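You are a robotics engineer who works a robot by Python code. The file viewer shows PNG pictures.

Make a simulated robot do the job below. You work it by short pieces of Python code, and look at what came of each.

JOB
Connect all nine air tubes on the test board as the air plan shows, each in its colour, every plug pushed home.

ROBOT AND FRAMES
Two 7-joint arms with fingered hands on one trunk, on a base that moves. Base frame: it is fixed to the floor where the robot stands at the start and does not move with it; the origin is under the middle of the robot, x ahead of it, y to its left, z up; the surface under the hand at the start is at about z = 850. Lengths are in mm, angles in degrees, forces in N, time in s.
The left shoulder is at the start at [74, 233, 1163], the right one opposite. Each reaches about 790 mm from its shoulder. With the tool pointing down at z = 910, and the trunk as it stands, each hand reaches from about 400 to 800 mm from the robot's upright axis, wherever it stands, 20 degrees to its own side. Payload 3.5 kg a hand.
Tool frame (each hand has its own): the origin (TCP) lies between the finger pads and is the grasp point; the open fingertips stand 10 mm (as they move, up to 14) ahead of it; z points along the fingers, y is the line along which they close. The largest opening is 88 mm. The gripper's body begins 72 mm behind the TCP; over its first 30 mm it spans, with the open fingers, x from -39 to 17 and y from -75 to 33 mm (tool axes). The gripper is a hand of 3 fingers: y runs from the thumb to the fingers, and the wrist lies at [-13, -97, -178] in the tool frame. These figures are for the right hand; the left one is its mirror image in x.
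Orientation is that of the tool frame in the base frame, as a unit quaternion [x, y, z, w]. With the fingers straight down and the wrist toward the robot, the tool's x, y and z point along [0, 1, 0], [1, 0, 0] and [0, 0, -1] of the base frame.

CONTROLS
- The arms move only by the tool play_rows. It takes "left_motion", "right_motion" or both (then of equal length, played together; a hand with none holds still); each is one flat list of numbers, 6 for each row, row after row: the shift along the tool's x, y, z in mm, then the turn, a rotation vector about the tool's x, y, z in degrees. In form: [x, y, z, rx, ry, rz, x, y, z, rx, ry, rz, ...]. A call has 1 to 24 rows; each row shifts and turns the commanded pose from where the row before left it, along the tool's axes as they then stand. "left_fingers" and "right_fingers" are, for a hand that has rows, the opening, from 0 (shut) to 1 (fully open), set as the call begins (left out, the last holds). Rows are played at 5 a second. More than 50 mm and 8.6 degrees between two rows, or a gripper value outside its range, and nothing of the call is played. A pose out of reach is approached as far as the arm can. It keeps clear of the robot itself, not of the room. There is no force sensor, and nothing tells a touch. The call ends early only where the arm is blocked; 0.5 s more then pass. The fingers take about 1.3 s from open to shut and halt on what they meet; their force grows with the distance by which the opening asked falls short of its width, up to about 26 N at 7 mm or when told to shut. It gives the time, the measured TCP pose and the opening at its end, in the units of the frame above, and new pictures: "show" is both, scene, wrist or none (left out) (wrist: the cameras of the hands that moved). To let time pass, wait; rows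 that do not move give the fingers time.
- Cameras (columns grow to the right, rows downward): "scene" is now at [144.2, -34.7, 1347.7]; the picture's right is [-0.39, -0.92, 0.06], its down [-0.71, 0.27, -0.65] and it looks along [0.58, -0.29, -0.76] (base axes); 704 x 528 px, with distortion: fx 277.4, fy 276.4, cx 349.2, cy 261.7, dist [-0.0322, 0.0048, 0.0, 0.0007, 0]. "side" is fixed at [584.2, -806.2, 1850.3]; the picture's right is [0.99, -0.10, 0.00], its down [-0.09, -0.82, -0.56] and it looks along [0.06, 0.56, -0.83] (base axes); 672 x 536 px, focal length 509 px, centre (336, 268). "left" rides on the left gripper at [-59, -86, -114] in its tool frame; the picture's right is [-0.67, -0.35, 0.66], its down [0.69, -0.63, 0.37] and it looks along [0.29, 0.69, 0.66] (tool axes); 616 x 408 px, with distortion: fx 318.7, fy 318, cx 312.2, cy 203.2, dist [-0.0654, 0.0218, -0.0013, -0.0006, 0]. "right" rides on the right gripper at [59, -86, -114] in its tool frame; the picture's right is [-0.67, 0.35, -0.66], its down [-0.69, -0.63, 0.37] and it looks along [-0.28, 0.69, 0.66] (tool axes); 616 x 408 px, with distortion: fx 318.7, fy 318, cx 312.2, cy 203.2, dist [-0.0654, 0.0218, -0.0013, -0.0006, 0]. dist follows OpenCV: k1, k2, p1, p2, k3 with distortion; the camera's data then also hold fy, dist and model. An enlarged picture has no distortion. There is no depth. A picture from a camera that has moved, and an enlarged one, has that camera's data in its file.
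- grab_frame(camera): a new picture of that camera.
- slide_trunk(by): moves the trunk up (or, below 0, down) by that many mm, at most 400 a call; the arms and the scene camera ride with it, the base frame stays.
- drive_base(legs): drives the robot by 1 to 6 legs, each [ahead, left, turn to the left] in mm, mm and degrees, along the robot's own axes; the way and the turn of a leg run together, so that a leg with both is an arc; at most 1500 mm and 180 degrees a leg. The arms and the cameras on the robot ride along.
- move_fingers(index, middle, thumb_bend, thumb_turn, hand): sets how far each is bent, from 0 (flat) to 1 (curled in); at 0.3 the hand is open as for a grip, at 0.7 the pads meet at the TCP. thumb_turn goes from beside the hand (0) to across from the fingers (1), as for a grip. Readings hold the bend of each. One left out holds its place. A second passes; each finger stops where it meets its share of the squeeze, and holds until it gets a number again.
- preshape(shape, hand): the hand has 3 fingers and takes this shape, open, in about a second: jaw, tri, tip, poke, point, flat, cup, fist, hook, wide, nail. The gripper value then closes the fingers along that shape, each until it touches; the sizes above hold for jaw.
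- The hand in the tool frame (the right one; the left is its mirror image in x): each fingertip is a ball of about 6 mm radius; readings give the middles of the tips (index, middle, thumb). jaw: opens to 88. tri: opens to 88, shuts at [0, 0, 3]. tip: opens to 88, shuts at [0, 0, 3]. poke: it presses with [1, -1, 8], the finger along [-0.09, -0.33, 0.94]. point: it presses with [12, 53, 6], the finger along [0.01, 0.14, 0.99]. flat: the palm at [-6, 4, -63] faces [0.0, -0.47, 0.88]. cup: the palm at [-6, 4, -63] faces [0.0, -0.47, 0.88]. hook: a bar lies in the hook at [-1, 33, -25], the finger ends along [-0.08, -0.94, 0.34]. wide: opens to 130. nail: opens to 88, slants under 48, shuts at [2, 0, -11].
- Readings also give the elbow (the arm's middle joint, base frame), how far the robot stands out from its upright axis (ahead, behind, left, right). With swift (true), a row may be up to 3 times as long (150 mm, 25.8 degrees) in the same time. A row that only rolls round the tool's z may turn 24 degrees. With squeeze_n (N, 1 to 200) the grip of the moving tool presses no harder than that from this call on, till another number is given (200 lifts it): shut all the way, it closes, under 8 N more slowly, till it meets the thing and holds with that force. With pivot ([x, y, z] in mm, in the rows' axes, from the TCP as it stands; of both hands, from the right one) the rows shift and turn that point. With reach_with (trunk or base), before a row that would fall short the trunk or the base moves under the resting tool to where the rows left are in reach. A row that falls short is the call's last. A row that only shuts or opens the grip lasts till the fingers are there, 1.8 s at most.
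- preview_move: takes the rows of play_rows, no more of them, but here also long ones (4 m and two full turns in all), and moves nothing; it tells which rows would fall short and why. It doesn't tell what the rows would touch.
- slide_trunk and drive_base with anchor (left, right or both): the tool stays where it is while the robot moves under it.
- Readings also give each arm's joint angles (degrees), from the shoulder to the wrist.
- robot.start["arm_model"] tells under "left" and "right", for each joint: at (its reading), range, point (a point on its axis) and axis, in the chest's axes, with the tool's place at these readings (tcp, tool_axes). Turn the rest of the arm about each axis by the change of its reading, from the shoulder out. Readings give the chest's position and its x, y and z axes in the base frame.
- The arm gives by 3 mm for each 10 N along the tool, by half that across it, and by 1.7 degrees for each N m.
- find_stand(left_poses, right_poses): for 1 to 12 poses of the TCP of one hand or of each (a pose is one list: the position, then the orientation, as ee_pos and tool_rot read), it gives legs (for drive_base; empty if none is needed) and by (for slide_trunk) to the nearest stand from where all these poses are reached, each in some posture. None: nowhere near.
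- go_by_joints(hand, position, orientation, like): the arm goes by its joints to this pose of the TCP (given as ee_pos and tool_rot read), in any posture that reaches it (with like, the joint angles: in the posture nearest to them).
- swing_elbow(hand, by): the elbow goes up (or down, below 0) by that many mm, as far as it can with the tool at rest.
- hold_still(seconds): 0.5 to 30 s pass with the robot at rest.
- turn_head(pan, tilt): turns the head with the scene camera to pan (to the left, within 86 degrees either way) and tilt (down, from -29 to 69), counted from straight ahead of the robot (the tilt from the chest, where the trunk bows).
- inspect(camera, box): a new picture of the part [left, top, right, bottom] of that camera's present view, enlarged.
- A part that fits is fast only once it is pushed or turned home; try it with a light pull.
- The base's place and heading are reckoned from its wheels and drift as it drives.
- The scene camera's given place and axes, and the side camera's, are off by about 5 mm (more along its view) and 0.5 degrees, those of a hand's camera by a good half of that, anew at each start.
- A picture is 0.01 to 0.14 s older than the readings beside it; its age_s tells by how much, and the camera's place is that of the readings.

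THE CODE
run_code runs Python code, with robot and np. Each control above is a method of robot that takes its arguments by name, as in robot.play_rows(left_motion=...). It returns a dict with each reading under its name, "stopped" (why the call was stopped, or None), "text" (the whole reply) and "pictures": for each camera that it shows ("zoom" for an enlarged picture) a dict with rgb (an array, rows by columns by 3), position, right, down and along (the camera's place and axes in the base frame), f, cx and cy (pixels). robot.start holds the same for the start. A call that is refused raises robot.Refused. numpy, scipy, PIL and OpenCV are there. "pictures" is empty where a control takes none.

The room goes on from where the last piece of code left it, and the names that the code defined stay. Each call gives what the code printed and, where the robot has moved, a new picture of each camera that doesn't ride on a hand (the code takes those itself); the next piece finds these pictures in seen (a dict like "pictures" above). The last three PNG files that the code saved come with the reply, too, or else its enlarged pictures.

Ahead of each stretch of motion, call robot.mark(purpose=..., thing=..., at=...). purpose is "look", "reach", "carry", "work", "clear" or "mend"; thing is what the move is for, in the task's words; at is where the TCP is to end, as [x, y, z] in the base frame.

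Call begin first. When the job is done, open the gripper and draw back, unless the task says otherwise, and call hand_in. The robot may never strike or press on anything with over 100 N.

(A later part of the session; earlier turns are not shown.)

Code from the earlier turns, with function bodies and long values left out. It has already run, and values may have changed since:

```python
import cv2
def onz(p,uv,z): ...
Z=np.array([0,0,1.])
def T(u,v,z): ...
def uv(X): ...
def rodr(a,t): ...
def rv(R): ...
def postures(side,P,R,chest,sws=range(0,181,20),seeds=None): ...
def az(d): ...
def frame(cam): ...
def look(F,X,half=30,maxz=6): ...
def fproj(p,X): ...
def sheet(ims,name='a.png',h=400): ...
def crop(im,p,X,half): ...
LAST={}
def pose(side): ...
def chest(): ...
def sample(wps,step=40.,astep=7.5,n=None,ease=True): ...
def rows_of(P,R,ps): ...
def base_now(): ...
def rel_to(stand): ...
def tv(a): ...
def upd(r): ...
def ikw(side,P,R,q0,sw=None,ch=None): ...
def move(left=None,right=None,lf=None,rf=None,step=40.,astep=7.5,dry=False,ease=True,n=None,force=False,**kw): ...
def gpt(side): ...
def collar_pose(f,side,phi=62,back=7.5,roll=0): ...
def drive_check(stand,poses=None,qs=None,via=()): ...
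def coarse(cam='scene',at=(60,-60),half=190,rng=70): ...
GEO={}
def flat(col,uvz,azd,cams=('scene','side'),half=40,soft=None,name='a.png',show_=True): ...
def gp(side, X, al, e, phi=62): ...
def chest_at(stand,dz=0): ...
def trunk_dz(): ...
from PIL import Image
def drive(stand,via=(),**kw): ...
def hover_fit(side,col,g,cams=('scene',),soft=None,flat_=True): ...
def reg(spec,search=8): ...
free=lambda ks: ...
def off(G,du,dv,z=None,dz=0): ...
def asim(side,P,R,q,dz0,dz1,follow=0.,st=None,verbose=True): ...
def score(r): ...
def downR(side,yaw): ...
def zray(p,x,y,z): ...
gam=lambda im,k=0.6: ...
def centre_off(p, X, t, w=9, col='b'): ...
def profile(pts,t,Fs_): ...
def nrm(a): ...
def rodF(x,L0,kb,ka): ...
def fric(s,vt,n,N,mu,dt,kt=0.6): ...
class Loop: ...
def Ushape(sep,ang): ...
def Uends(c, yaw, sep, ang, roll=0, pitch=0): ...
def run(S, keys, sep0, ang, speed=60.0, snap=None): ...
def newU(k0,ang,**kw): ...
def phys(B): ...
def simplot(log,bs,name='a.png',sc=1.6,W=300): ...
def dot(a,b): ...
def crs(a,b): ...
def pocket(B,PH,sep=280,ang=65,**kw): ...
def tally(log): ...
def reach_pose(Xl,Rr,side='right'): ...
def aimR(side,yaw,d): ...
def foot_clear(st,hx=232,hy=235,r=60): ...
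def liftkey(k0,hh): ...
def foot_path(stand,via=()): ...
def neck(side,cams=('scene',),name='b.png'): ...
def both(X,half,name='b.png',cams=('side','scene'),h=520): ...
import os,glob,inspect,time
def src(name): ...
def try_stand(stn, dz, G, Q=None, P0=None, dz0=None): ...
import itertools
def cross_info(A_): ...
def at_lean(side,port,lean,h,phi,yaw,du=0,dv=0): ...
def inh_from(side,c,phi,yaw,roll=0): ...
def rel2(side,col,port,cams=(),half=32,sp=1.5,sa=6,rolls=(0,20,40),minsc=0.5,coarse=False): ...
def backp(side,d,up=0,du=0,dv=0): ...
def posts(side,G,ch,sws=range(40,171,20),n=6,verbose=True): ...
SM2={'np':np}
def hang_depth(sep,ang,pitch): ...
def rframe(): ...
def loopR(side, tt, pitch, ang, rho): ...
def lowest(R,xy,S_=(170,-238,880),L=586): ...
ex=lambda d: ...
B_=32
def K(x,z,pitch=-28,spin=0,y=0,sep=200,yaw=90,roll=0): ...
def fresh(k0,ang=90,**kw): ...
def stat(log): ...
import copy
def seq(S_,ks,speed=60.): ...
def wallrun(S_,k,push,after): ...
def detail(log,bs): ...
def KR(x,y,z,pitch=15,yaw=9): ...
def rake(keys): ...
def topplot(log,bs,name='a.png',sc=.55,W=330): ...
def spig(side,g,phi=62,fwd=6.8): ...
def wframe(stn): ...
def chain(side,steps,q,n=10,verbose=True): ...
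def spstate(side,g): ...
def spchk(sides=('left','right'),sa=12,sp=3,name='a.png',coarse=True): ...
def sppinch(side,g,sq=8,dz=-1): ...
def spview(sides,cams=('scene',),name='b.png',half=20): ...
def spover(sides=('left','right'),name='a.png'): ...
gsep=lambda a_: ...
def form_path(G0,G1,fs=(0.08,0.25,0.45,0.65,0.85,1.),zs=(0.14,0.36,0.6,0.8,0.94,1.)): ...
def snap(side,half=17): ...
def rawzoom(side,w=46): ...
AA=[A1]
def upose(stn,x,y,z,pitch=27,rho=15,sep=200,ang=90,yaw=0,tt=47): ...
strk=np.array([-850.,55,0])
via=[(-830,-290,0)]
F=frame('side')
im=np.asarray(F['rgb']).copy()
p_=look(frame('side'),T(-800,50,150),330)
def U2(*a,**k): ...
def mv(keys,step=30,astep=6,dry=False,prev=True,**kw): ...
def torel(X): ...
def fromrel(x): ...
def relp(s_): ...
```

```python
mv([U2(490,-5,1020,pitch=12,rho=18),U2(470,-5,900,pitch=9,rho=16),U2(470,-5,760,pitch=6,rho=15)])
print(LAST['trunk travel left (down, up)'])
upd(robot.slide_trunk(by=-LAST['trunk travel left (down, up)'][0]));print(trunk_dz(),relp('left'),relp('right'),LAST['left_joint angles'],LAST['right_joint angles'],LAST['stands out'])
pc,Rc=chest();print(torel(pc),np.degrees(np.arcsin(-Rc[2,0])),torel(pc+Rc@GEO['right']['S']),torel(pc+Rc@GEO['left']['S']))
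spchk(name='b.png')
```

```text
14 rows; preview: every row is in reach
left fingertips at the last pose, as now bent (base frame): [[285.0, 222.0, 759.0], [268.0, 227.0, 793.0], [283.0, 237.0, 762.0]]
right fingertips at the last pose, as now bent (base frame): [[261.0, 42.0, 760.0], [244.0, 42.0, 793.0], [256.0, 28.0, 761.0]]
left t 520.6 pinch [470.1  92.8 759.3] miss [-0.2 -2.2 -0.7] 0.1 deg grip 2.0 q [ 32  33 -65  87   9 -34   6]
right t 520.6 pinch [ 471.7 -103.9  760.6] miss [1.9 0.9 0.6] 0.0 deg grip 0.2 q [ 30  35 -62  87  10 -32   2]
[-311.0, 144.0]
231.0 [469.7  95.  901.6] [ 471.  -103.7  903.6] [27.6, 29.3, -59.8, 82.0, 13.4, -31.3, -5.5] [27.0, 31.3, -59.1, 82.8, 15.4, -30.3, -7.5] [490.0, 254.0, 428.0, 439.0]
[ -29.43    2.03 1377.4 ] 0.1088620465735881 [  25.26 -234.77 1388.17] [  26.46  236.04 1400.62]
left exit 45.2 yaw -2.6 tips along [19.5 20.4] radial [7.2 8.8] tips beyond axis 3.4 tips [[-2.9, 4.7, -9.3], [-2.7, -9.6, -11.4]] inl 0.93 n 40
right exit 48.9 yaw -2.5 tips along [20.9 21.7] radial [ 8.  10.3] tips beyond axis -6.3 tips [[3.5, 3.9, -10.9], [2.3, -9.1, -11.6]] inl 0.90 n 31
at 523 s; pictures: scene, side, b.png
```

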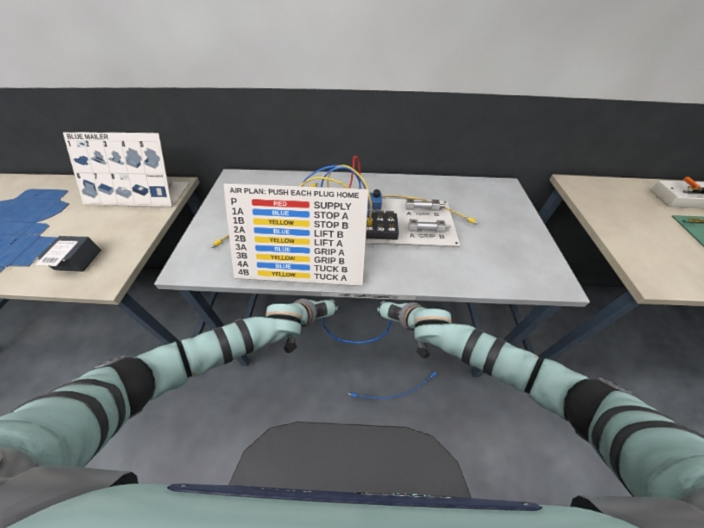

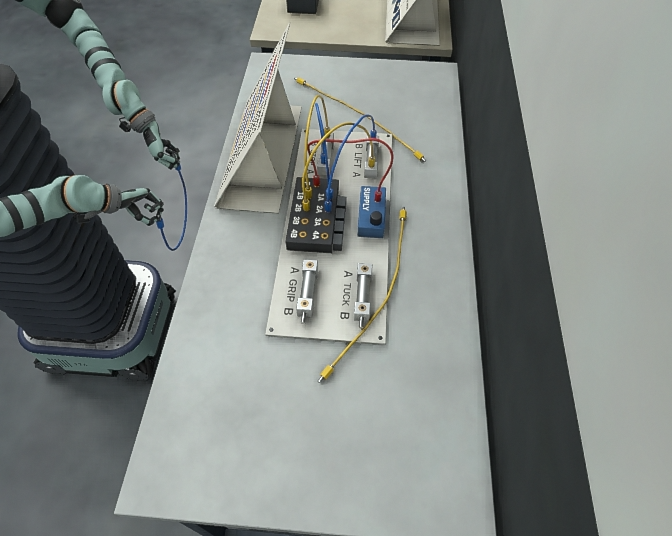

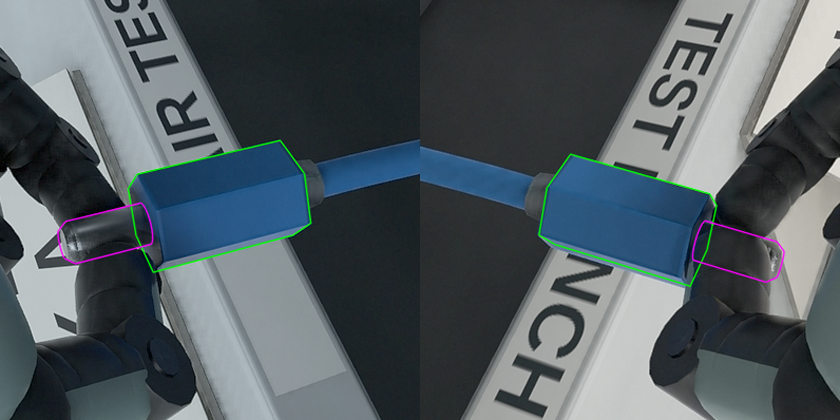

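```python
AA.append({s_:rawzoom(s_) for s_ in ('left','right')})
Image.fromarray(np.vstack([np.hstack([gam(A[s_],.5) for s_ in A]) for A in AA[-2:]])).save('a.png')
ims=[]
for s_ in ('left','right'):
    P,R=pose(s_);Xc=P+R@gpt(s_)
    for c in ('scene','side','right' if s_=='left' else 'left'):
        p=look(frame(c),Xc,22)
        if p is not None: ims.append(crop(gam(p['rgb'],.5),p,Xc,22))
sheet(ims,'b.png',330);print(LAST['left_grip_width'],LAST['right_grip_width'])
```

```text
1.9 0.2
at 523 s; pictures: a.png, b.png
```

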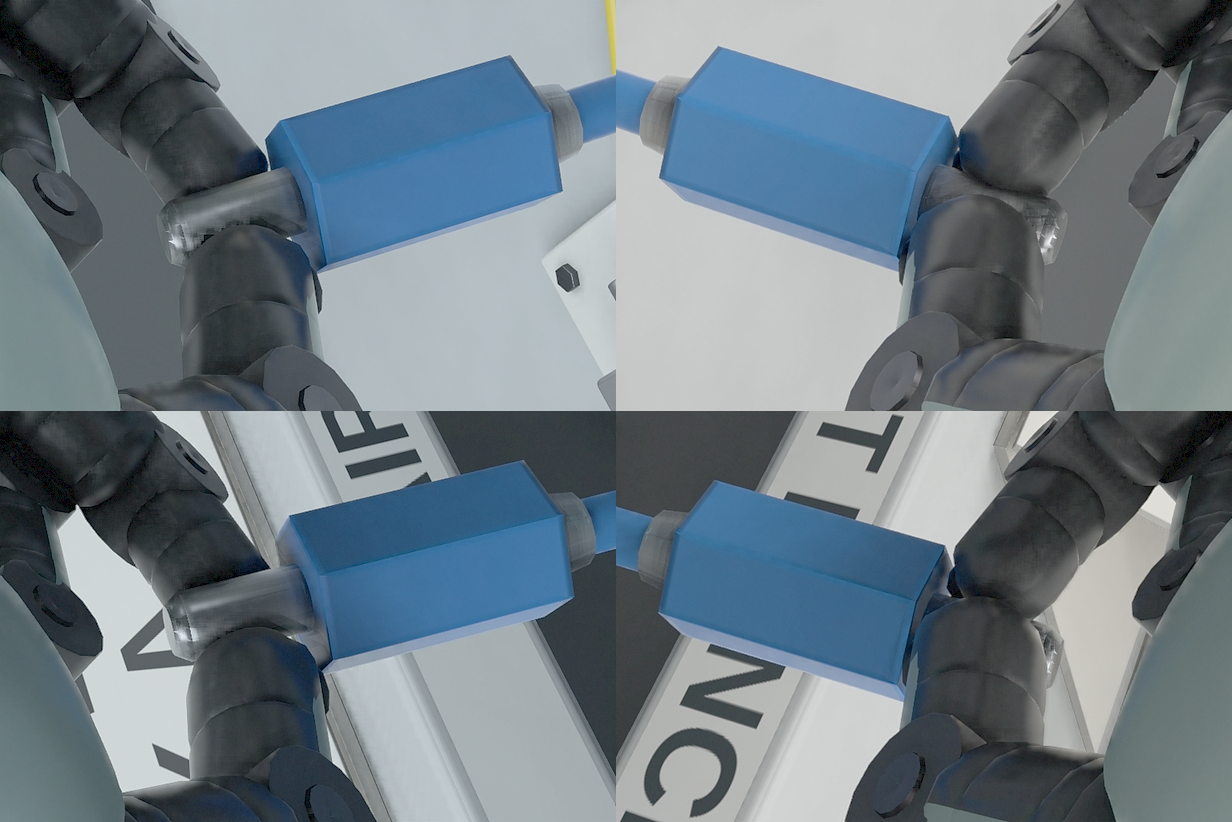

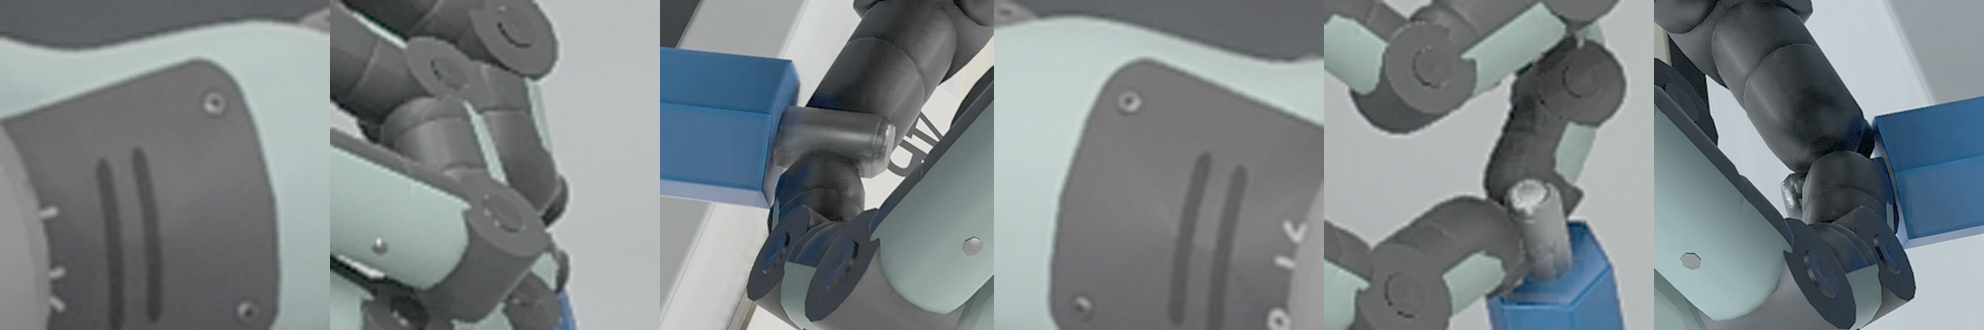

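```python
robot.mark(purpose='mend',thing='spare blue tube back over the bench, to grip it anew',at=T(-110,-470,1100).tolist())
def shift2(d): return {s_:(pose(s_)[0]+wframe(base_now())[1]@np.array(d,float),pose(s_)[1]) for s_ in ('left','right')}
mv([shift2((10,0,110)),shift2((45,0,185)),shift2((85,0,200))],step=28)
AA.append({s_:rawzoom(s_) for s_ in ('left','right')})
Image.fromarray(np.vstack([np.hstack([gam(A[s_],.5) for s_ in A]) for A in AA[-2:]])).save('a.png')
```

```text
10 rows; preview: every row is in reach
left fingertips at the last pose, as now bent (base frame): [[370.0, 212.0, 1102.0], [353.0, 217.0, 1136.0], [367.0, 226.0, 1104.0]]
right fingertips at the last pose, as now bent (base frame): [[345.0, 30.0, 1103.0], [327.0, 31.0, 1138.0], [339.0, 18.0, 1106.0]]
left t 526.1 pinch [ 556.2   95.6 1102.5] miss [1.5 0.3 0.9] 0.0 deg grip 0.0 q [ 50  40 -56  94  50 -52  -8]
right t 526.1 pinch [ 557.4 -101.8 1103.1] miss [ 1.6  1.7 -0.5] 0.0 deg grip 0.0 q [ 50  42 -56  95  52 -51 -10]
at 526 s; pictures: scene, side, a.png
```

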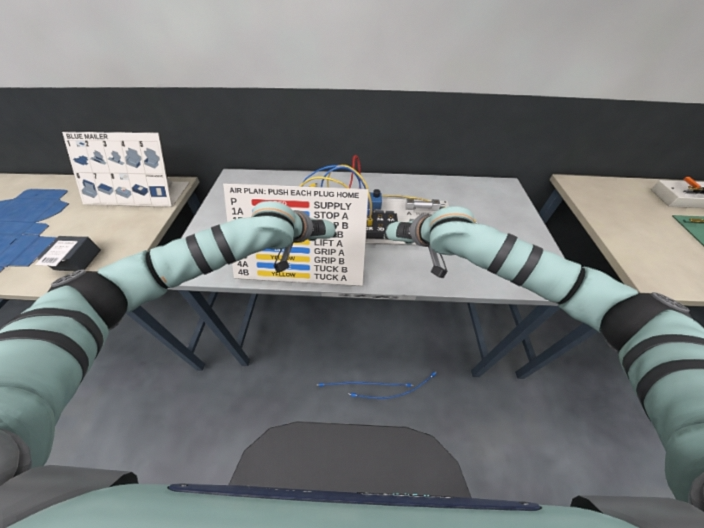

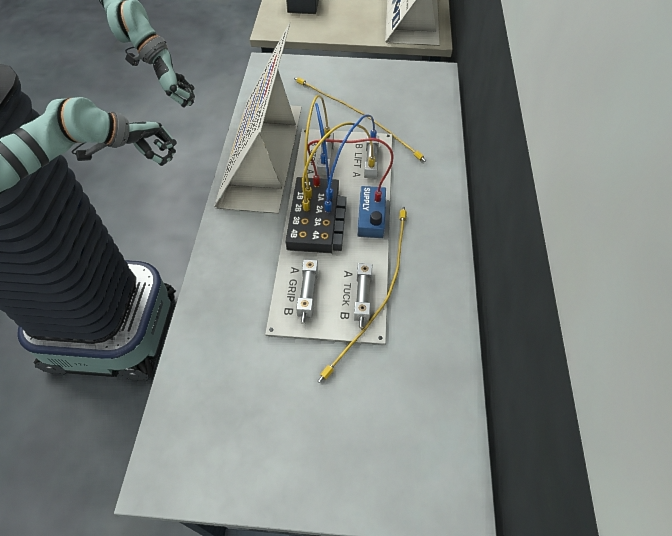

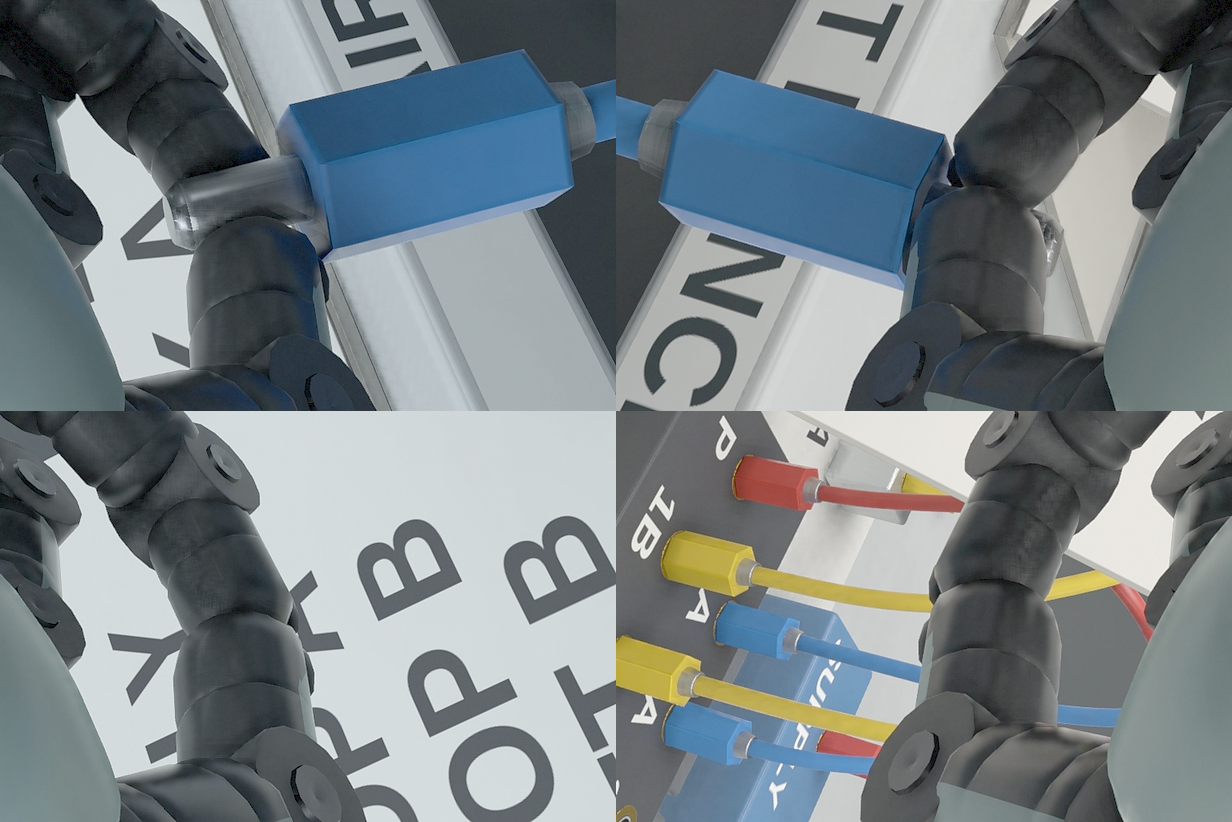

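```python
F=frame('scene');p=look(F,T(-340,-100,0),400);Image.fromarray(gam(p['rgb'],.7)).save('a.png')
PX={'B1 near':(353,396),'B1 far':(433,375),'B2 left':(321,385),'B2 right':(409,385)};ims=[]
for k_,c in PX.items():
    X=onz(F,np.array(c,float),8);q=look(F,X,60);print(k_,uv(X));ims.append(crop(gam(q['rgb'],.7),q,X,60))
sheet(ims,'b.png',420)
```

```text
B1 near [-398.39   58.91    8.  ]
B1 far [-266.54 -379.76    8.  ]
B2 left [-352.16  234.22    8.  ]
B2 right [-326.66 -241.96    8.  ]
at 526 s; pictures: a.png, b.png
```

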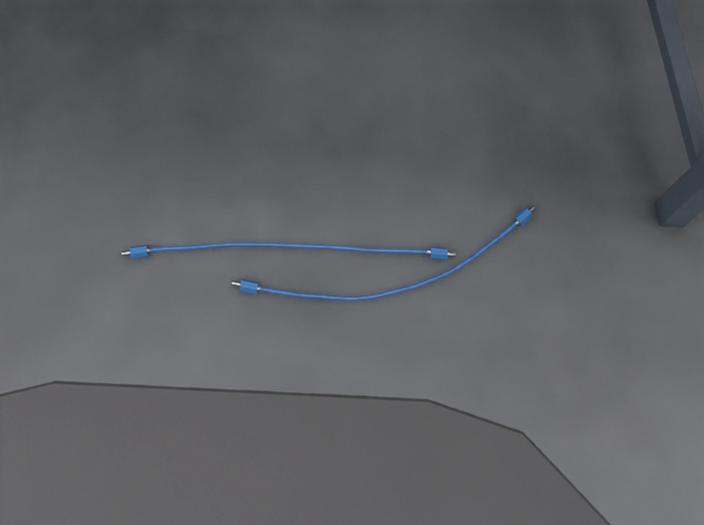

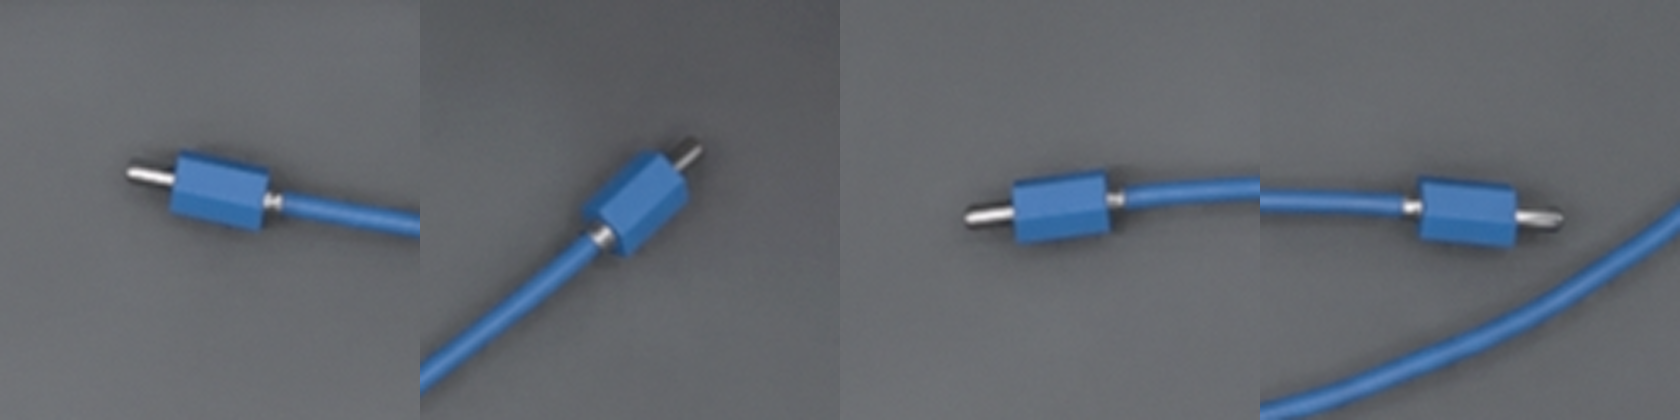

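```python
coarse('scene',at=(60,-100),half=260,rng=45);o_=reg({'scene':['GRIPA','GRIPB','TUCKA','TUCKB','4A','4B']})
F=frame('scene');p=look(F,T(-340,-100,0),400);im=gam(p['rgb'],.7).copy()
FT1=np.array([uv(onz(p,np.array(c,float),4))[:2] for c in ((233,283),(262,290),(305,296),(350,298),(400,289),(450,271),(490,243),(515,223),(533,207))])
FT2=np.array([uv(onz(p,np.array(c,float),4))[:2] for c in ((122,254),(150,250),(200,246),(250,244),(300,246),(350,249),(400,251),(428,252),(455,254))])
for A in (FT1,FT2):
    for q in A: c=fproj(p,T(q[0],q[1],4));cv2.circle(im,(int(c[0]),int(c[1])),2,(255,0,0),-1)
Image.fromarray(im).save('b.png');print(FT1.round().tolist(),FT2.round().tolist())
FT=np.vstack([FT1,FT2[::-1]])
p=look(frame('side'),T(130,-200,857),260);Image.fromarray(gam(p['rgb'],.8)).save('c.png')
gY=flat('y',(68,-372),230,cams=('side','scene'))
```

```text
coarse: score 1.9 turn 0.0 du -3 dv 12
base [-850.71   58.54    0.09] new obs 3 max res 0.02
[('scene', 'TUCKA'), ('scene', 'TUCKB'), ('scene', '4A')] ZB 895.37 [-286.73  154.15 1097.  ] [-285.24  -41.51 1097.6 ]
[[-388.0, 84.0], [-396.0, 39.0], [-402.0, -27.0], [-401.0, -96.0], [-385.0, -174.0], [-355.0, -254.0], [-310.0, -321.0], [-278.0, -365.0], [-251.0, -398.0]] [[-354.0, 261.0], [-346.0, 217.0], [-337.0, 139.0], [-330.0, 60.0], [-329.0, -19.0], [-330.0, -99.0], [-329.0, -177.0], [-329.0, -222.0], [-330.0, -264.0]]
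 [  61.07 -384.04  857.  ] a [-0.575, -0.814, -0.08] tip [  45.32 -406.36  854.81] inl 0.56 n 55 sc 5.6 sd [0.2  0.46 1.08] [1.76 0.79 1.78] off [[0.0, 0.0], [-0.3, -0.1]]
at 526 s; pictures: b.png, c.png, a.png
```

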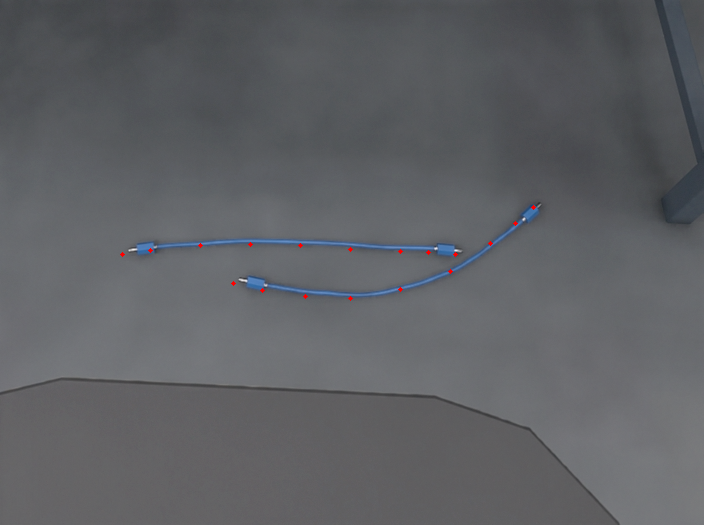

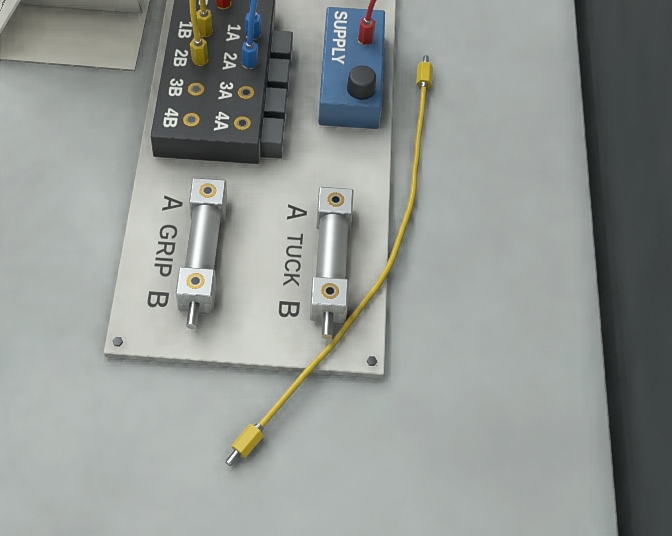

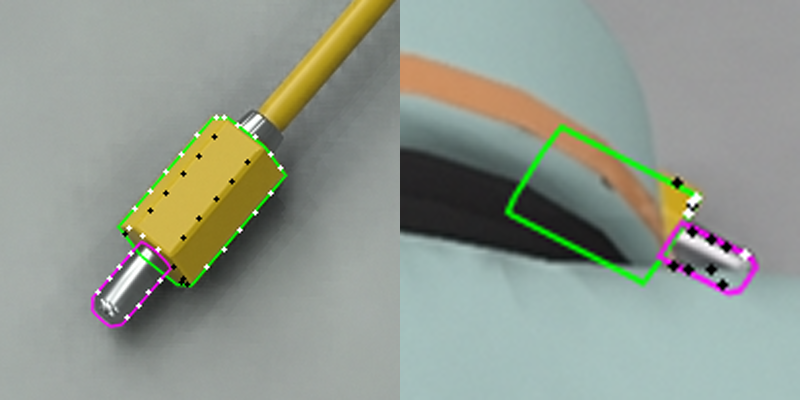

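```python
def triR(side,pitch=0,rho=0,ang=90):
    # robot frame; the tube leaves along the tool's z. rho>0 turns the wrist outward
    p=np.radians(pitch);a_=np.radians(ang);dn=np.array([-np.sin(p),0,-np.cos(p)]);fw=np.array([np.cos(p),0,-np.sin(p)]);inw=np.array([0,1.,0]);z=dn*np.sin(a_)+inw*np.cos(a_)
    R=rodr(z,-np.radians(rho))@np.array([np.cross(fw,z),fw,z]).T
    return R if side=='right' else np.diag([1,-1,1.])@R@np.diag([-1,1,1.])
print((triR('right',0,60)@GEO['right']['W']).round(),(triR('left',0,60)@GEO['left']['W']).round())
def can(side,x,R):
    o_,Rb_=wframe(base_now());P,R0=pose(side);s=-1 if side=='right' else 1
    t=robot.preview_move(**{side+'_motion':rows_of(P,R0,[(o_+Rb_@np.array([430,300*s,900]),Rb_@R),(o_+Rb_@np.array(x,float),Rb_@R)])})['text']
    return ('no clear posture' not in t and 'trunk moved' in t),t
t0=time.time();print(can('right',(385,-130,170),triR('right'))[1],time.time()-t0)
def zmin(side,x,y,R,lo=90,hi=250):
    if not can(side,(x,y,hi),R)[0]: return None
    while hi-lo>5:
        m=(lo+hi)/2
        if can(side,(x,y,m),R)[0]: hi=m
        else: lo=m
    return hi
for x in (300,340,385):
    print(x,[(p_,r_,zmin('right',x,-130,triR('right',p_,r_))) for p_,r_ in ((0,0),(15,0),(0,45),(0,90),(0,-40))],time.time()-t0)
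```

```text
[-37. -90. 178.] [-37.  90. 178.]
right hand would fall short: row 2 (row 2: the arm is stretched; short by 543.0 mm and 0.0 degrees; the last pose is in reach with the trunk moved by -450.0 mm; with reach_with the robot looks for a place from which the rows are in reach)
right fingertips at the last pose, as now bent (base frame): [[172.0, 22.0, 181.0], [167.0, 11.0, 219.0], [164.0, 20.0, 182.0]] 0.8996152877807617
300 [(0, 0, None), (15, 0, 115.0), (0, 45, 140.0), (0, 90, 120.0), (0, -40, None)] 20.2744619846344
340 [(0, 0, 130.0), (15, 0, 100.0), (0, 45, 140.0), (0, 90, 130.0), (0, -40, 135.0)] 50.07483720779419
385 [(0, 0, 120.0), (15, 0, 115.0), (0, 45, 125.0), (0, 90, 145.0), (0, -40, 140.0)] 79.69042348861694
at 526 s; pictures: scene, side
```

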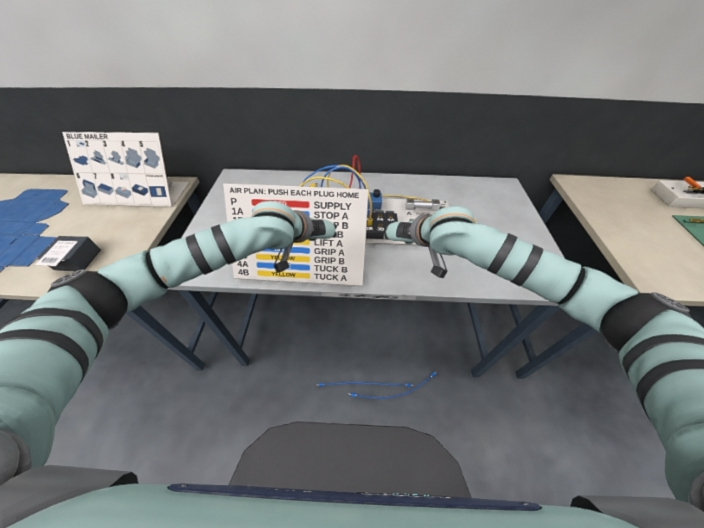

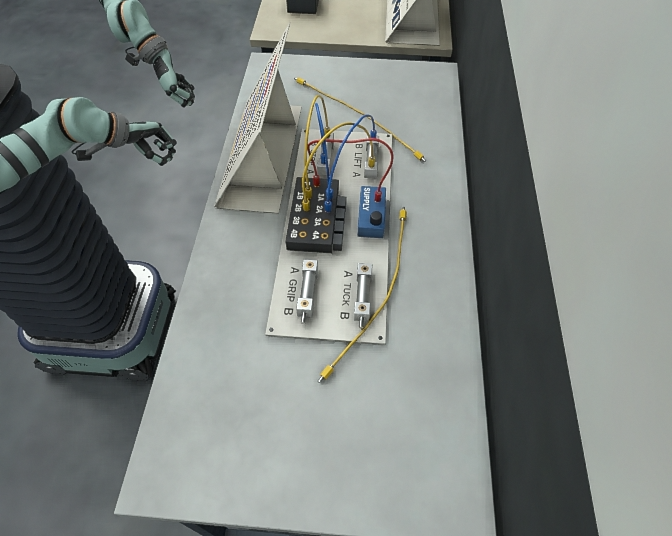

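```python
rng=np.random.default_rng(5);PH=phys(B_);PH['mus']=rng.uniform(.15,.6,B_);PH['muh']=rng.uniform(.5,1.05,B_);PH['muf']=rng.uniform(.6,1.05,B_)
def K2(x,z,pitch=-15,spin=0,sep=240,**k): return K(x,z,pitch=pitch,spin=spin,sep=sep,**k)
def seq2(S_,ks,speed=60.,ang=80,quiet=False):
    S_=copy.deepcopy(S_);log=SM2['run'](S_,ks,240,ang,speed)
    if not quiet: stat(log)
    return S_,log
t0=time.time()
keys=[K2(45,165),K2(-5,130),K2(-45,118),K2(-75,118),K2(-90,118),K2(-102,118)]
Sp,log=seq2(fresh(keys[0],80),keys);print(time.time()-t0)
for sp in (90,135):
    print(sp);S_,log=seq2(Sp,[K2(-102,118),K2(-112,118,spin=sp/2),K2(-122,118,spin=sp),K2(-165,118,spin=sp)])
ok=np.array([len(x)==1 and x[0]<=12 for x in log[-1][0]])
for k_ in ('muh','mus','muf'): print(k_,np.sort(PH[k_][ok]).round(2),np.sort(PH[k_][~ok]).round(2))
```

```text
under  0 pocket  0 hex  0 past  0 plug x -0 z 7 pitch 0 apex [75. -0.  3.]
under  0 pocket  0 hex  0 past  0 plug x -0 z 7 pitch 0 apex [61. -0.  3.]
under  0 pocket  0 hex  0 past  0 plug x -0 z 7 pitch 0 apex [31. -0.  3.]
under 30 pocket 30 hex  0 past  0 plug x -0 z 8 pitch 3 apex [20. -0.  3.]
under 31 pocket 31 hex  0 past  0 plug x -4 z 9 pitch 2 apex [13. -0.  3.]
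7.873782634735107
90
under 32 pocket 32 hex  0 past  0 plug x -14 z 10 pitch 3 apex [ 3. -1.  3.]
under 32 pocket 26 hex  6 past  0 plug x -24 z 12 pitch 4 apex [-8.  0.  3.]
under 32 pocket  8 hex  8 past 16 plug x -40 z 11 pitch 0 apex [-53.  -1.   3.]
135
under 32 pocket 31 hex  1 past  0 plug x -14 z 11 pitch 3 apex [ 2. -0.  3.]
under 32 pocket  6 hex 26 past  0 plug x -18 z 13 pitch 5 apex [-10.   0.   3.]
under 32 pocket  0 hex  3 past 29 plug x -17 z 8 pitch -3 apex [-54.  -1.   3.]
muh [0.5  0.51 0.51 0.52 0.53 0.53 0.54 0.57 0.59 0.6  0.6  0.61 0.62 0.63 0.64 0.65 0.69 0.71 0.72 0.78 0.82 0.86 0.87 0.93 0.95 0.95 0.95 0.96 1.01 1.01 1.03
 1.05] []
mus [0.18 0.18 0.21 0.23 0.24 0.27 0.29 0.3  0.3  0.32 0.32 0.33 0.34 0.35 0.36 0.36 0.37 0.38 0.39 0.4  0.41 0.42 0.46 0.47 0.48 0.5  0.5  0.51 0.55 0.55 0.58
 0.58] []
muf [0.63 0.64 0.64 0.68 0.69 0.71 0.71 0.72 0.73 0.74 0.75 0.76 0.82 0.83 0.86 0.86 0.86 0.86 0.86 0.86 0.87 0.89 0.9  0.91 0.93 0.96 0.96 1.   1.   1.04 1.05
 1.05] []
at 526 s; pictures: none, as the robot has not moved
```

```python
p=look(frame('side'),T(130,-200,857),260)
print('tube',[uv(onz(p,np.array(c,float),z_)).round().tolist() for c,z_ in (((305,372),861),((335,342),861),((360,308),861),((388,272),861),((413,200),853),((424,72),857))],'rod tip',uv(onz(p,np.array([328.,334]),878)).round())
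gY=flat('y',(61,-384),235,cams=('side',),show_=False)
res=[]
for u_,v_,h_,dz in itertools.product((-600,),(-600,-540),(0,15,25),(-60,0,60)):
    stn=np.array([u_,v_,h_],float);ch=chest_at(stn,dz);G=collar_pose(gY,'left',63)
    ps=postures('left',G[0],G[1],ch,(60,80,100),[[60,50,-50,60,60,-60,20],[60,50,-50,60,-60,60,-120],[60,50,-50,60,-60,60,120]])
    ps=sorted(ps,key=lambda p:-min(p['lim'],p['stand']))
    print(u_,v_,h_,dz,round(foot_clear(stn)),[(p['sw'],p['q'].round().astype(int).tolist(),round(p['lim'])) for p in ps[:2]])
```

```text
tube [[108.0, -315.0, 861.0], [133.0, -282.0, 861.0], [155.0, -244.0, 861.0], [180.0, -202.0, 861.0], [204.0, -111.0, 853.0], [213.0, 56.0, 857.0]] rod tip [ 126. -283.  878.]
 [  61.06 -384.12  857.06] a [-0.573, -0.816, -0.073] tip [  45.36 -406.49  855.07] inl 0.62 n 42 sc 5.4 sd [0.2  0.59 1.4 ] [1.97 0.84 1.77] off [[0.0, 0.0]]
-600 -600 0 -60 96 [(100, [87, 52, -82, 45, -59, 65, 129], 43), (60, [73, 44, -37, 45, 121, -82, -1], 43)]
-600 -600 0 0 96 []
-600 -600 0 60 96 []
-600 -600 15 -60 117 []
-600 -600 15 0 117 []
-600 -600 15 60 117 []
-600 -600 25 -60 139 []
-600 -600 25 0 139 []
-600 -600 25 60 139 []
-600 -540 0 -60 62 [(60, [73, 40, -38, 50, 115, -78, 6], 48), (80, [80, 46, -59, 51, 130, -67, 0], 34)]
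-600 -540 0 0 62 [(80, [78, 29, -62, 19, -79, 70, 121], 17), (80, [78, 29, -62, 18, 140, -70, -20], 16)]
-600 -540 0 60 62 []
-600 -540 15 -60 84 []
-600 -540 15 0 84 []
-600 -540 15 60 84 []
-600 -540 25 -60 111 []
-600 -540 25 0 111 []
-600 -540 25 60 111 []
at 526 s; pictures: 2057_zoom.png, 2059_zoom.png
```

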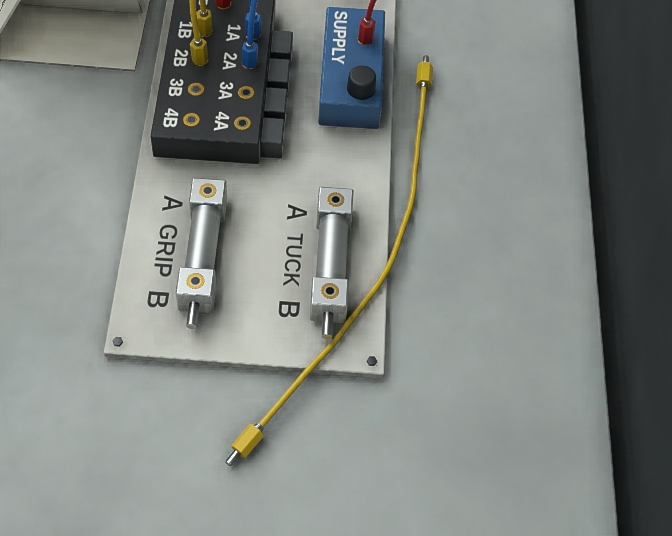

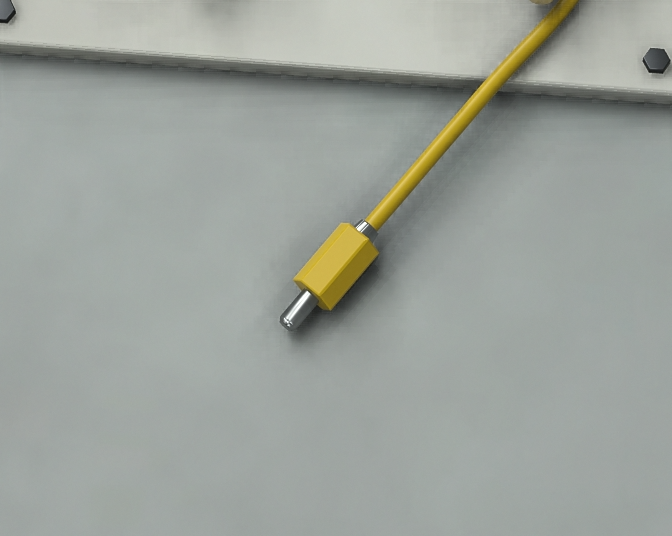

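```python
stn=np.array([-592.,-535,0]);via=[(-800,-380,0),(-680,-520,0)];print(foot_path(stn,via));drive_check(stn,via=via)
Rw,tw=rel_to(stn)
for s_ in ('left','right'): asim(s_,Rw@pose(s_)[0]+tw,Rw@pose(s_)[1],np.array(LAST[s_+'_joint angles'],float),231,-50,st=stn)
robot.mark(purpose='mend',thing='yellow tube, to serve as a loop for the two fallen blue tubes',at=collar_pose(gY,'left',63)[0].tolist())
drive(stn,via=via)
upd(robot.slide_trunk(by=-50-trunk_dz(),anchor='both'));print(trunk_dz(),LAST['left_joint angles'],LAST['right_joint angles'])
pc,Rc=chest();print(torel(pc),np.degrees(np.arcsin(-Rc[2,0])))
upd(robot.preshape(shape='tri',hand='right'));print(LAST['right_fingertips'],LAST['right_grip_width'],LAST['right_bend'])
coarse('scene',at=(60,-100),half=260,rng=45);o_=reg({'scene':free(['GRIPA','GRIPB','TUCKA','TUCKB','3A','4A','3B','4B'])})
```

```text
[178, 118, 53]
drive [[50.0, -439.0, -0.0], [120.0, -140.0, 0.0], [88.0, -15.0, 0.0]] stand/board/lowest {'left': (129, 251, 1095), 'right': (145, 292, 1096)}
asim left stand 153 err 0.2 lim 33 body 212 [ 90.  58. -43. 111.  94. -87.   9.]
asim right stand 627 err 0.0 lim 33 body 216 [ 90.  59. -44. 111.  94. -86.   8.]
t 531.8 base [-586.74 -539.42    0.49] L [ -21.95 -441.58 1096.2 ] R [ -19.49 -637.01 1097.3 ]
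-50.0 [89.8, 57.5, -43.0, 112.2, 93.0, -87.7, 9.9] [89.3, 60.5, -43.3, 112.8, 94.2, -85.6, 8.3]
[  36.86    1.03 1096.4 ] 11.940745901772251
[[6.7, 45.9, 4.0], [-8.1, 42.3, 4.1], [-0.4, -47.1, 2.4]] 79.1 [0.33, 0.37, 0.34, 0.98]
coarse: score 3.0 turn -0.5 du 4 dv 0
base [-593.05 -535.64    0.1 ] new obs 8 max res 0.06
[('scene', 'GRIPA'), ('scene', 'GRIPB'), ('scene', 'TUCKA'), ('scene', 'TUCKB'), ('scene', '3A'), ('scene', '4A'), ('scene', '3B'), ('scene', '4B')] ZB 895.37 [ -27.19 -441.85 1097.5 ] [ -26.62 -637.47 1095.7 ]
at 541 s; pictures: scene, side, 2072_zoom.png, 2073_zoom.png, 2074_zoom.png
```

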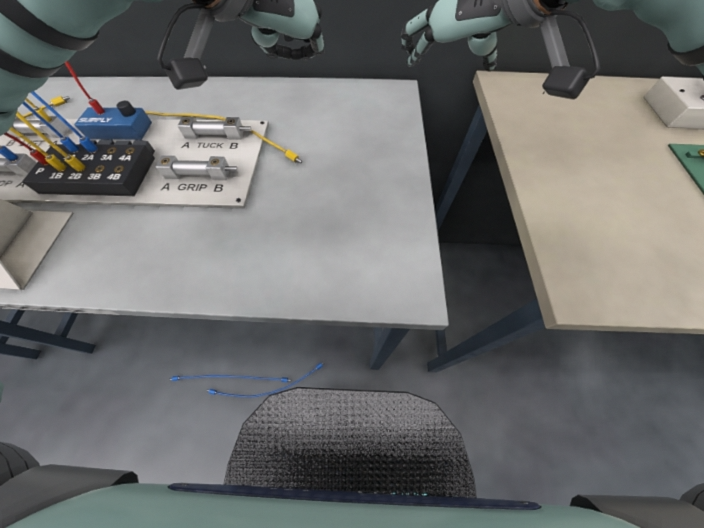

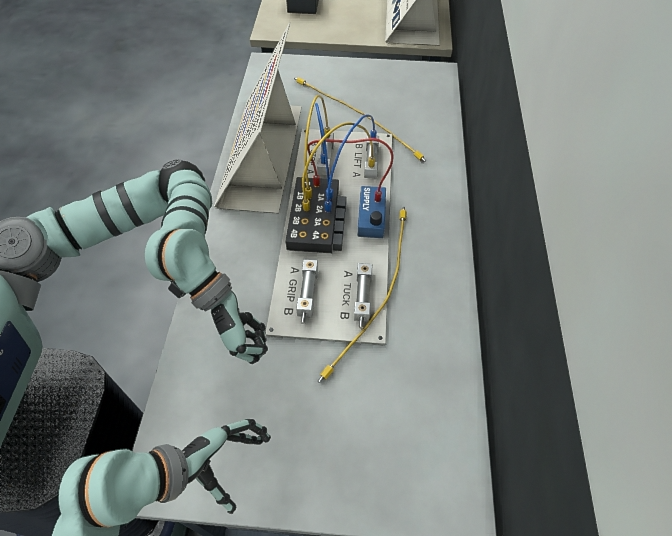

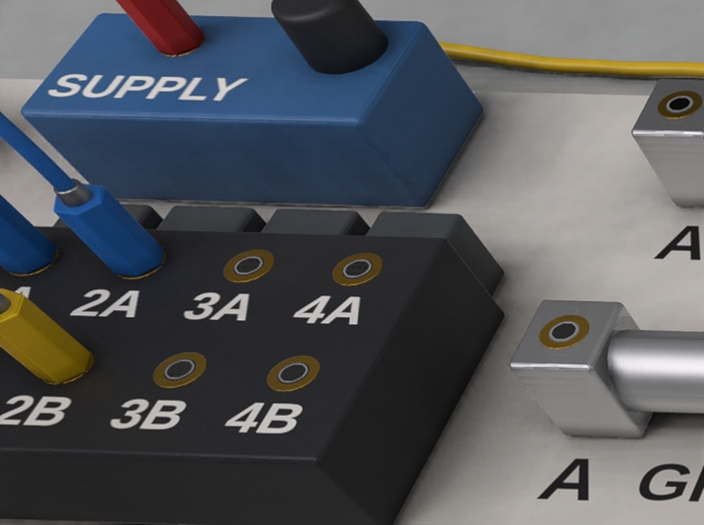

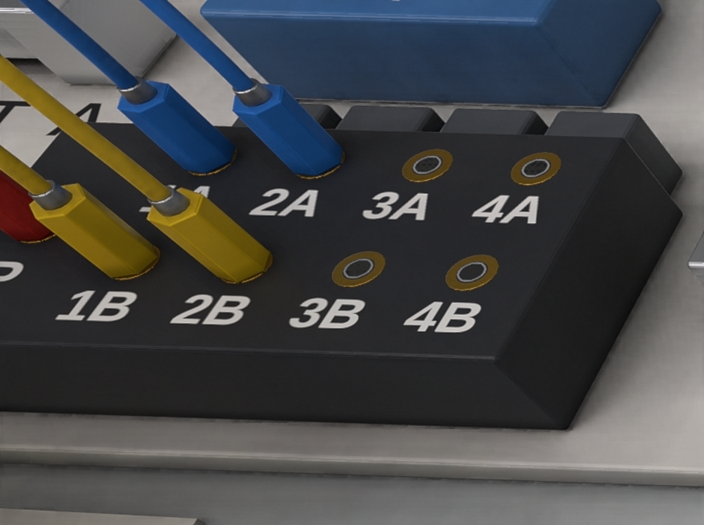

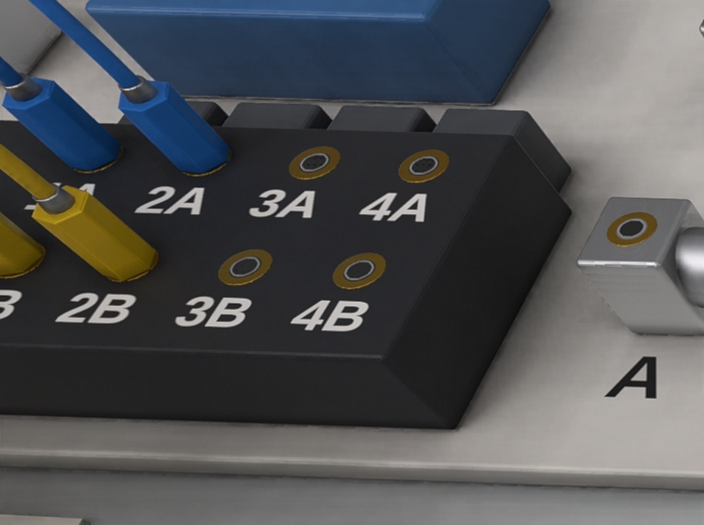

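```python
gY=flat('y',(61,-384),235)
def axpose(side,X,a,roll,depth=4.):
    # three-finger grip from the nose side: the tool's z runs from the nose to the tube; roll 0: the fingers' side is level and away from the robot; roll>0 raises the wrist
    z=-np.array(a,float);y=np.cross(z,Z)*(1 if side=='right' else -1);y/=np.linalg.norm(y);y=rodr(z,np.radians(roll)*(1 if side=='right' else -1))@y;R=np.array([np.cross(y,z),y,z]).T
    return X+a*depth-R@np.array([-1. if side=='right' else 1.,0,3]),R
Hc=T(-10,-490,975);aH=az(262)
for roll in (-30,30,90):
    G=axpose('right',Hc,aH,roll);print(roll,tv(G[1]@GEO['right']['W']).round());posts('right',G,chest(),sws=(50,70,90),n=4)
GL=collar_pose(gY,'left',63,12);HL=off(GL,0,0,dz=30)
PS=move(left=[HL],dry=True)
```

```text
[  61.22 -384.35  857.07] a [-0.575, -0.812, -0.095] tip [  45.45 -406.6   854.46] inl 0.68 n 84 sc 10.5 sd [0.94 0.24 0.85] [0.73 0.44 1.29] off [[0.0, 0.0], [-0.1, -0.3]]
-30 [-102. -165.  -59.]
   right 50 [46.0, 28.0, -38.0, 94.0, 47.0, 6.0, 58.0] lim 50 stand 547 tube 511 body 199
   right 70 [56.0, 38.0, -55.0, 94.0, 82.0, 23.0, 27.0] lim 50 stand 547 tube 511 body 227
   right 90 [70.0, 44.0, -75.0, 95.0, 88.0, 41.0, 24.0] lim 49 stand 547 tube 511 body 240
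   right 90 [70.0, 44.0, -75.0, 95.0, -71.0, -41.0, -134.0] lim 38 stand 547 tube 511 body 240
30 [-114. -164.   37.]
   right 50 [52.0, 31.0, -33.0, 105.0, 54.0, -51.0, 139.0] lim 33 stand 544 tube 513 body 209
   right 70 [62.0, 43.0, -49.0, 106.0, 45.0, -39.0, 157.0] lim 15 stand 544 tube 513 body 226
   right 50 [52.0, 31.0, -33.0, 105.0, -153.0, 51.0, -68.0] lim 11 stand 544 tube 513 body 209
   right 70 [62.0, 43.0, -49.0, 106.0, -155.0, 39.0, -43.0] lim 9 stand 544 tube 513 body 226
90 [ -37. -174.   97.]
   right 70 [74.0, 41.0, -47.0, 88.0, -101.0, 66.0, -50.0] lim 56 stand 552 tube 518 body 247
   right 90 [86.0, 48.0, -68.0, 89.0, -78.0, 49.0, -50.0] lim 55 stand 552 tube 518 body 250
   right 50 [65.0, 30.0, -30.0, 88.0, -121.0, 84.0, -56.0] lim 43 stand 552 tube 518 body 227
   right 90 [86.0, 48.0, -68.0, 89.0, 127.0, -49.0, 156.0] lim 16 stand 552 tube 518 body 250
sim left rows 11 stand 135 table 32 board 32 lim 33 body 219 err 0.0 dq 9 (part 14) q [ 74.  43. -41.  55. 115. -77.   9.] sw 64
at 544 s; pictures: a.png
```

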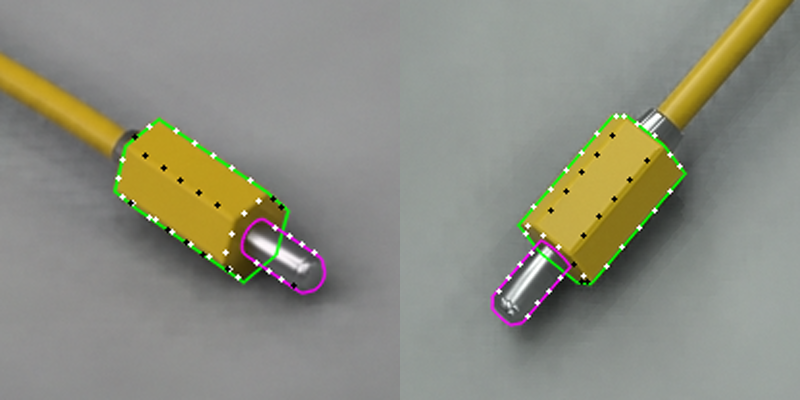

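```python
qL0=ikw('left',*HL,LAST['left_joint angles'],70);qR0=np.array(LAST['right_joint angles'],float);stn=base_now();dz=trunk_dz()
for al_,e_ in itertools.product((235,255,275),(15,30)):
    a_=az(al_)*np.cos(np.radians(e_))+Z*np.sin(np.radians(e_));Hc=T(0,-490,1000)
    GLh=gp('left',uv(Hc-a_*25),al_,e_,63);print(al_,e_);chain('left',[(HL,stn,dz,70),(GLh,stn,dz,70)],qL0,8)
    for roll in (-30,30):
        G=axpose('right',Hc,a_,roll);print('   roll',roll,end='');chain('right',[(pose('right'),stn,dz,75),(G,stn,dz,70)],qR0,16)
```

```text
235 15
  left [80, 46, -47, 71, 131, -74, 32] lim 33 err 0.0 dq 4 stand 160 sw 70
   roll -30  right [63, 35, -56, 110, -7, -64, 153] lim 19 err 0.0 dq 12 stand 532 sw 70
   roll 30  right [74, 32, -50, 110, 50, -97, 172] lim 0 err 79.4 dq 13 stand 524 sw 70
235 30
  left [77, 45, -47, 65, 146, -72, 26] lim 18 err 0.0 dq 5 stand 162 sw 70
   roll -30  right [68, 35, -52, 112, 19, -73, 136] lim 29 err 0.0 dq 10 stand 530 sw 70
   roll 30  right [80, 28, -48, 103, 69, -114, 172] lim 0 err 70.5 dq 12 stand 520 sw 70
255 15
  left [73, 52, -43, 91, 102, -62, 63] lim 45 err 0.0 dq 8 stand 134 sw 70
   roll -30  right [62, 41, -51, 103, -8, -26, 140] lim 32 err 0.1 dq 19 stand 544 sw 70
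   roll 30  right [72, 39, -47, 106, 59, -69, 164] lim 8 err 0.0 dq 12 stand 534 sw 70
255 30
  left [68, 52, -43, 89, 113, -49, 53] lim 42 err 0.0 dq 7 stand 126 sw 70
   roll -30  right [66, 42, -48, 105, 31, -39, 107] lim 34 err 0.0 dq 11 stand 544 sw 70
   roll 30  right [79, 35, -46, 101, 72, -90, 161] lim 11 err 0.0 dq 10 stand 528 sw 70
275 15
  left [69, 52, -41, 105, 77, -70, 102] lim 39 err 0.0 dq 13 stand 126 sw 70
   roll -30  right [65, 41, -49, 88, 151, -13, -21] lim 13 err 0.3 dq 17 stand 555 sw 70
   roll 30  right [74, 42, -46, 94, 86, -54, 122] lim 36 err 0.0 dq 10 stand 544 sw 70
275 30
  left [62, 54, -40, 106, 70, -50, 101] lim 38 err 0.0 dq 16 stand 117 sw 70
   roll -30  right [70, 42, -47, 91, 100, -25, 31] lim 35 err 0.0 dq 5 stand 550 sw 70
   roll 30  right [79, 39, -46, 93, 87, -73, 127] lim 36 err 0.0 dq 8 stand 537 sw 70
at 544 s; pictures: none, as the robot has not moved
```

```python
alH,eH=270,30;aH=az(alH)*np.cos(np.radians(eH))+Z*np.sin(np.radians(eH));Hc=T(10,-490,1000)
GRh=axpose('right',Hc,aH,-30);WAIT=(GRh[0]-GRh[1][:,2]*75,GRh[1])
move(left=[HL],right=[WAIT],dry=True)
move(left=[HL],right=[WAIT],lf=0.25,rf=0.42,step=30)
gY=hover_fit('left','y',gY,cams=('side','scene'),flat_=False);print(LAST['right_fingertips'],LAST['left_fingertips'])
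```

```text
sim left rows 15 stand 135 table 32 board 32 lim 33 body 216 err 0.2 dq 7 (part 14) q [ 74.  43. -41.  55. 115. -77.   9.] sw 64
sim right rows 15 stand 612 table 71 board 301 lim 33 body 219 err 0.2 dq 4 (part 14) q [ 61.  44. -29.  97.  95. -39.  41.] sw 57
arms apart 99
left t 550.4 at [  75.83 -366.15  880.9 ] miss [-1.28  0.98  0.56] 0.29 deg grip 22.1 q [ 74  43 -41  57 115 -77  10] elbow [-243. -171. 1026.]
right t 550.4 at [   9.81 -562.23 1044.  ] miss [ 0.1  -1.67  2.25] 0.27 deg grip 36.2 q [ 61  46 -30  97  95 -38  41] elbow [-270. -927.  978.]
 [  58.65 -384.97  858.95] a [-0.573, -0.814, -0.099] tip [  42.95 -407.26  856.23] inl 0.69 n 114 sc 23.0 sd [0.23 0.26 0.59] [0.59 0.35 1.06] off [[0.0, 0.0], [2.5, -0.0], [0.0, -0.3]]
[[6.9, 24.1, 2.8], [-7.2, 23.7, 3.1], [0.8, -24.6, 3.5]] [[-2.9, 16.4, -9.8], [7.3, -2.6, -40.0], [-0.3, -18.1, -10.5]]
at 550 s; pictures: scene, side, a.png
```

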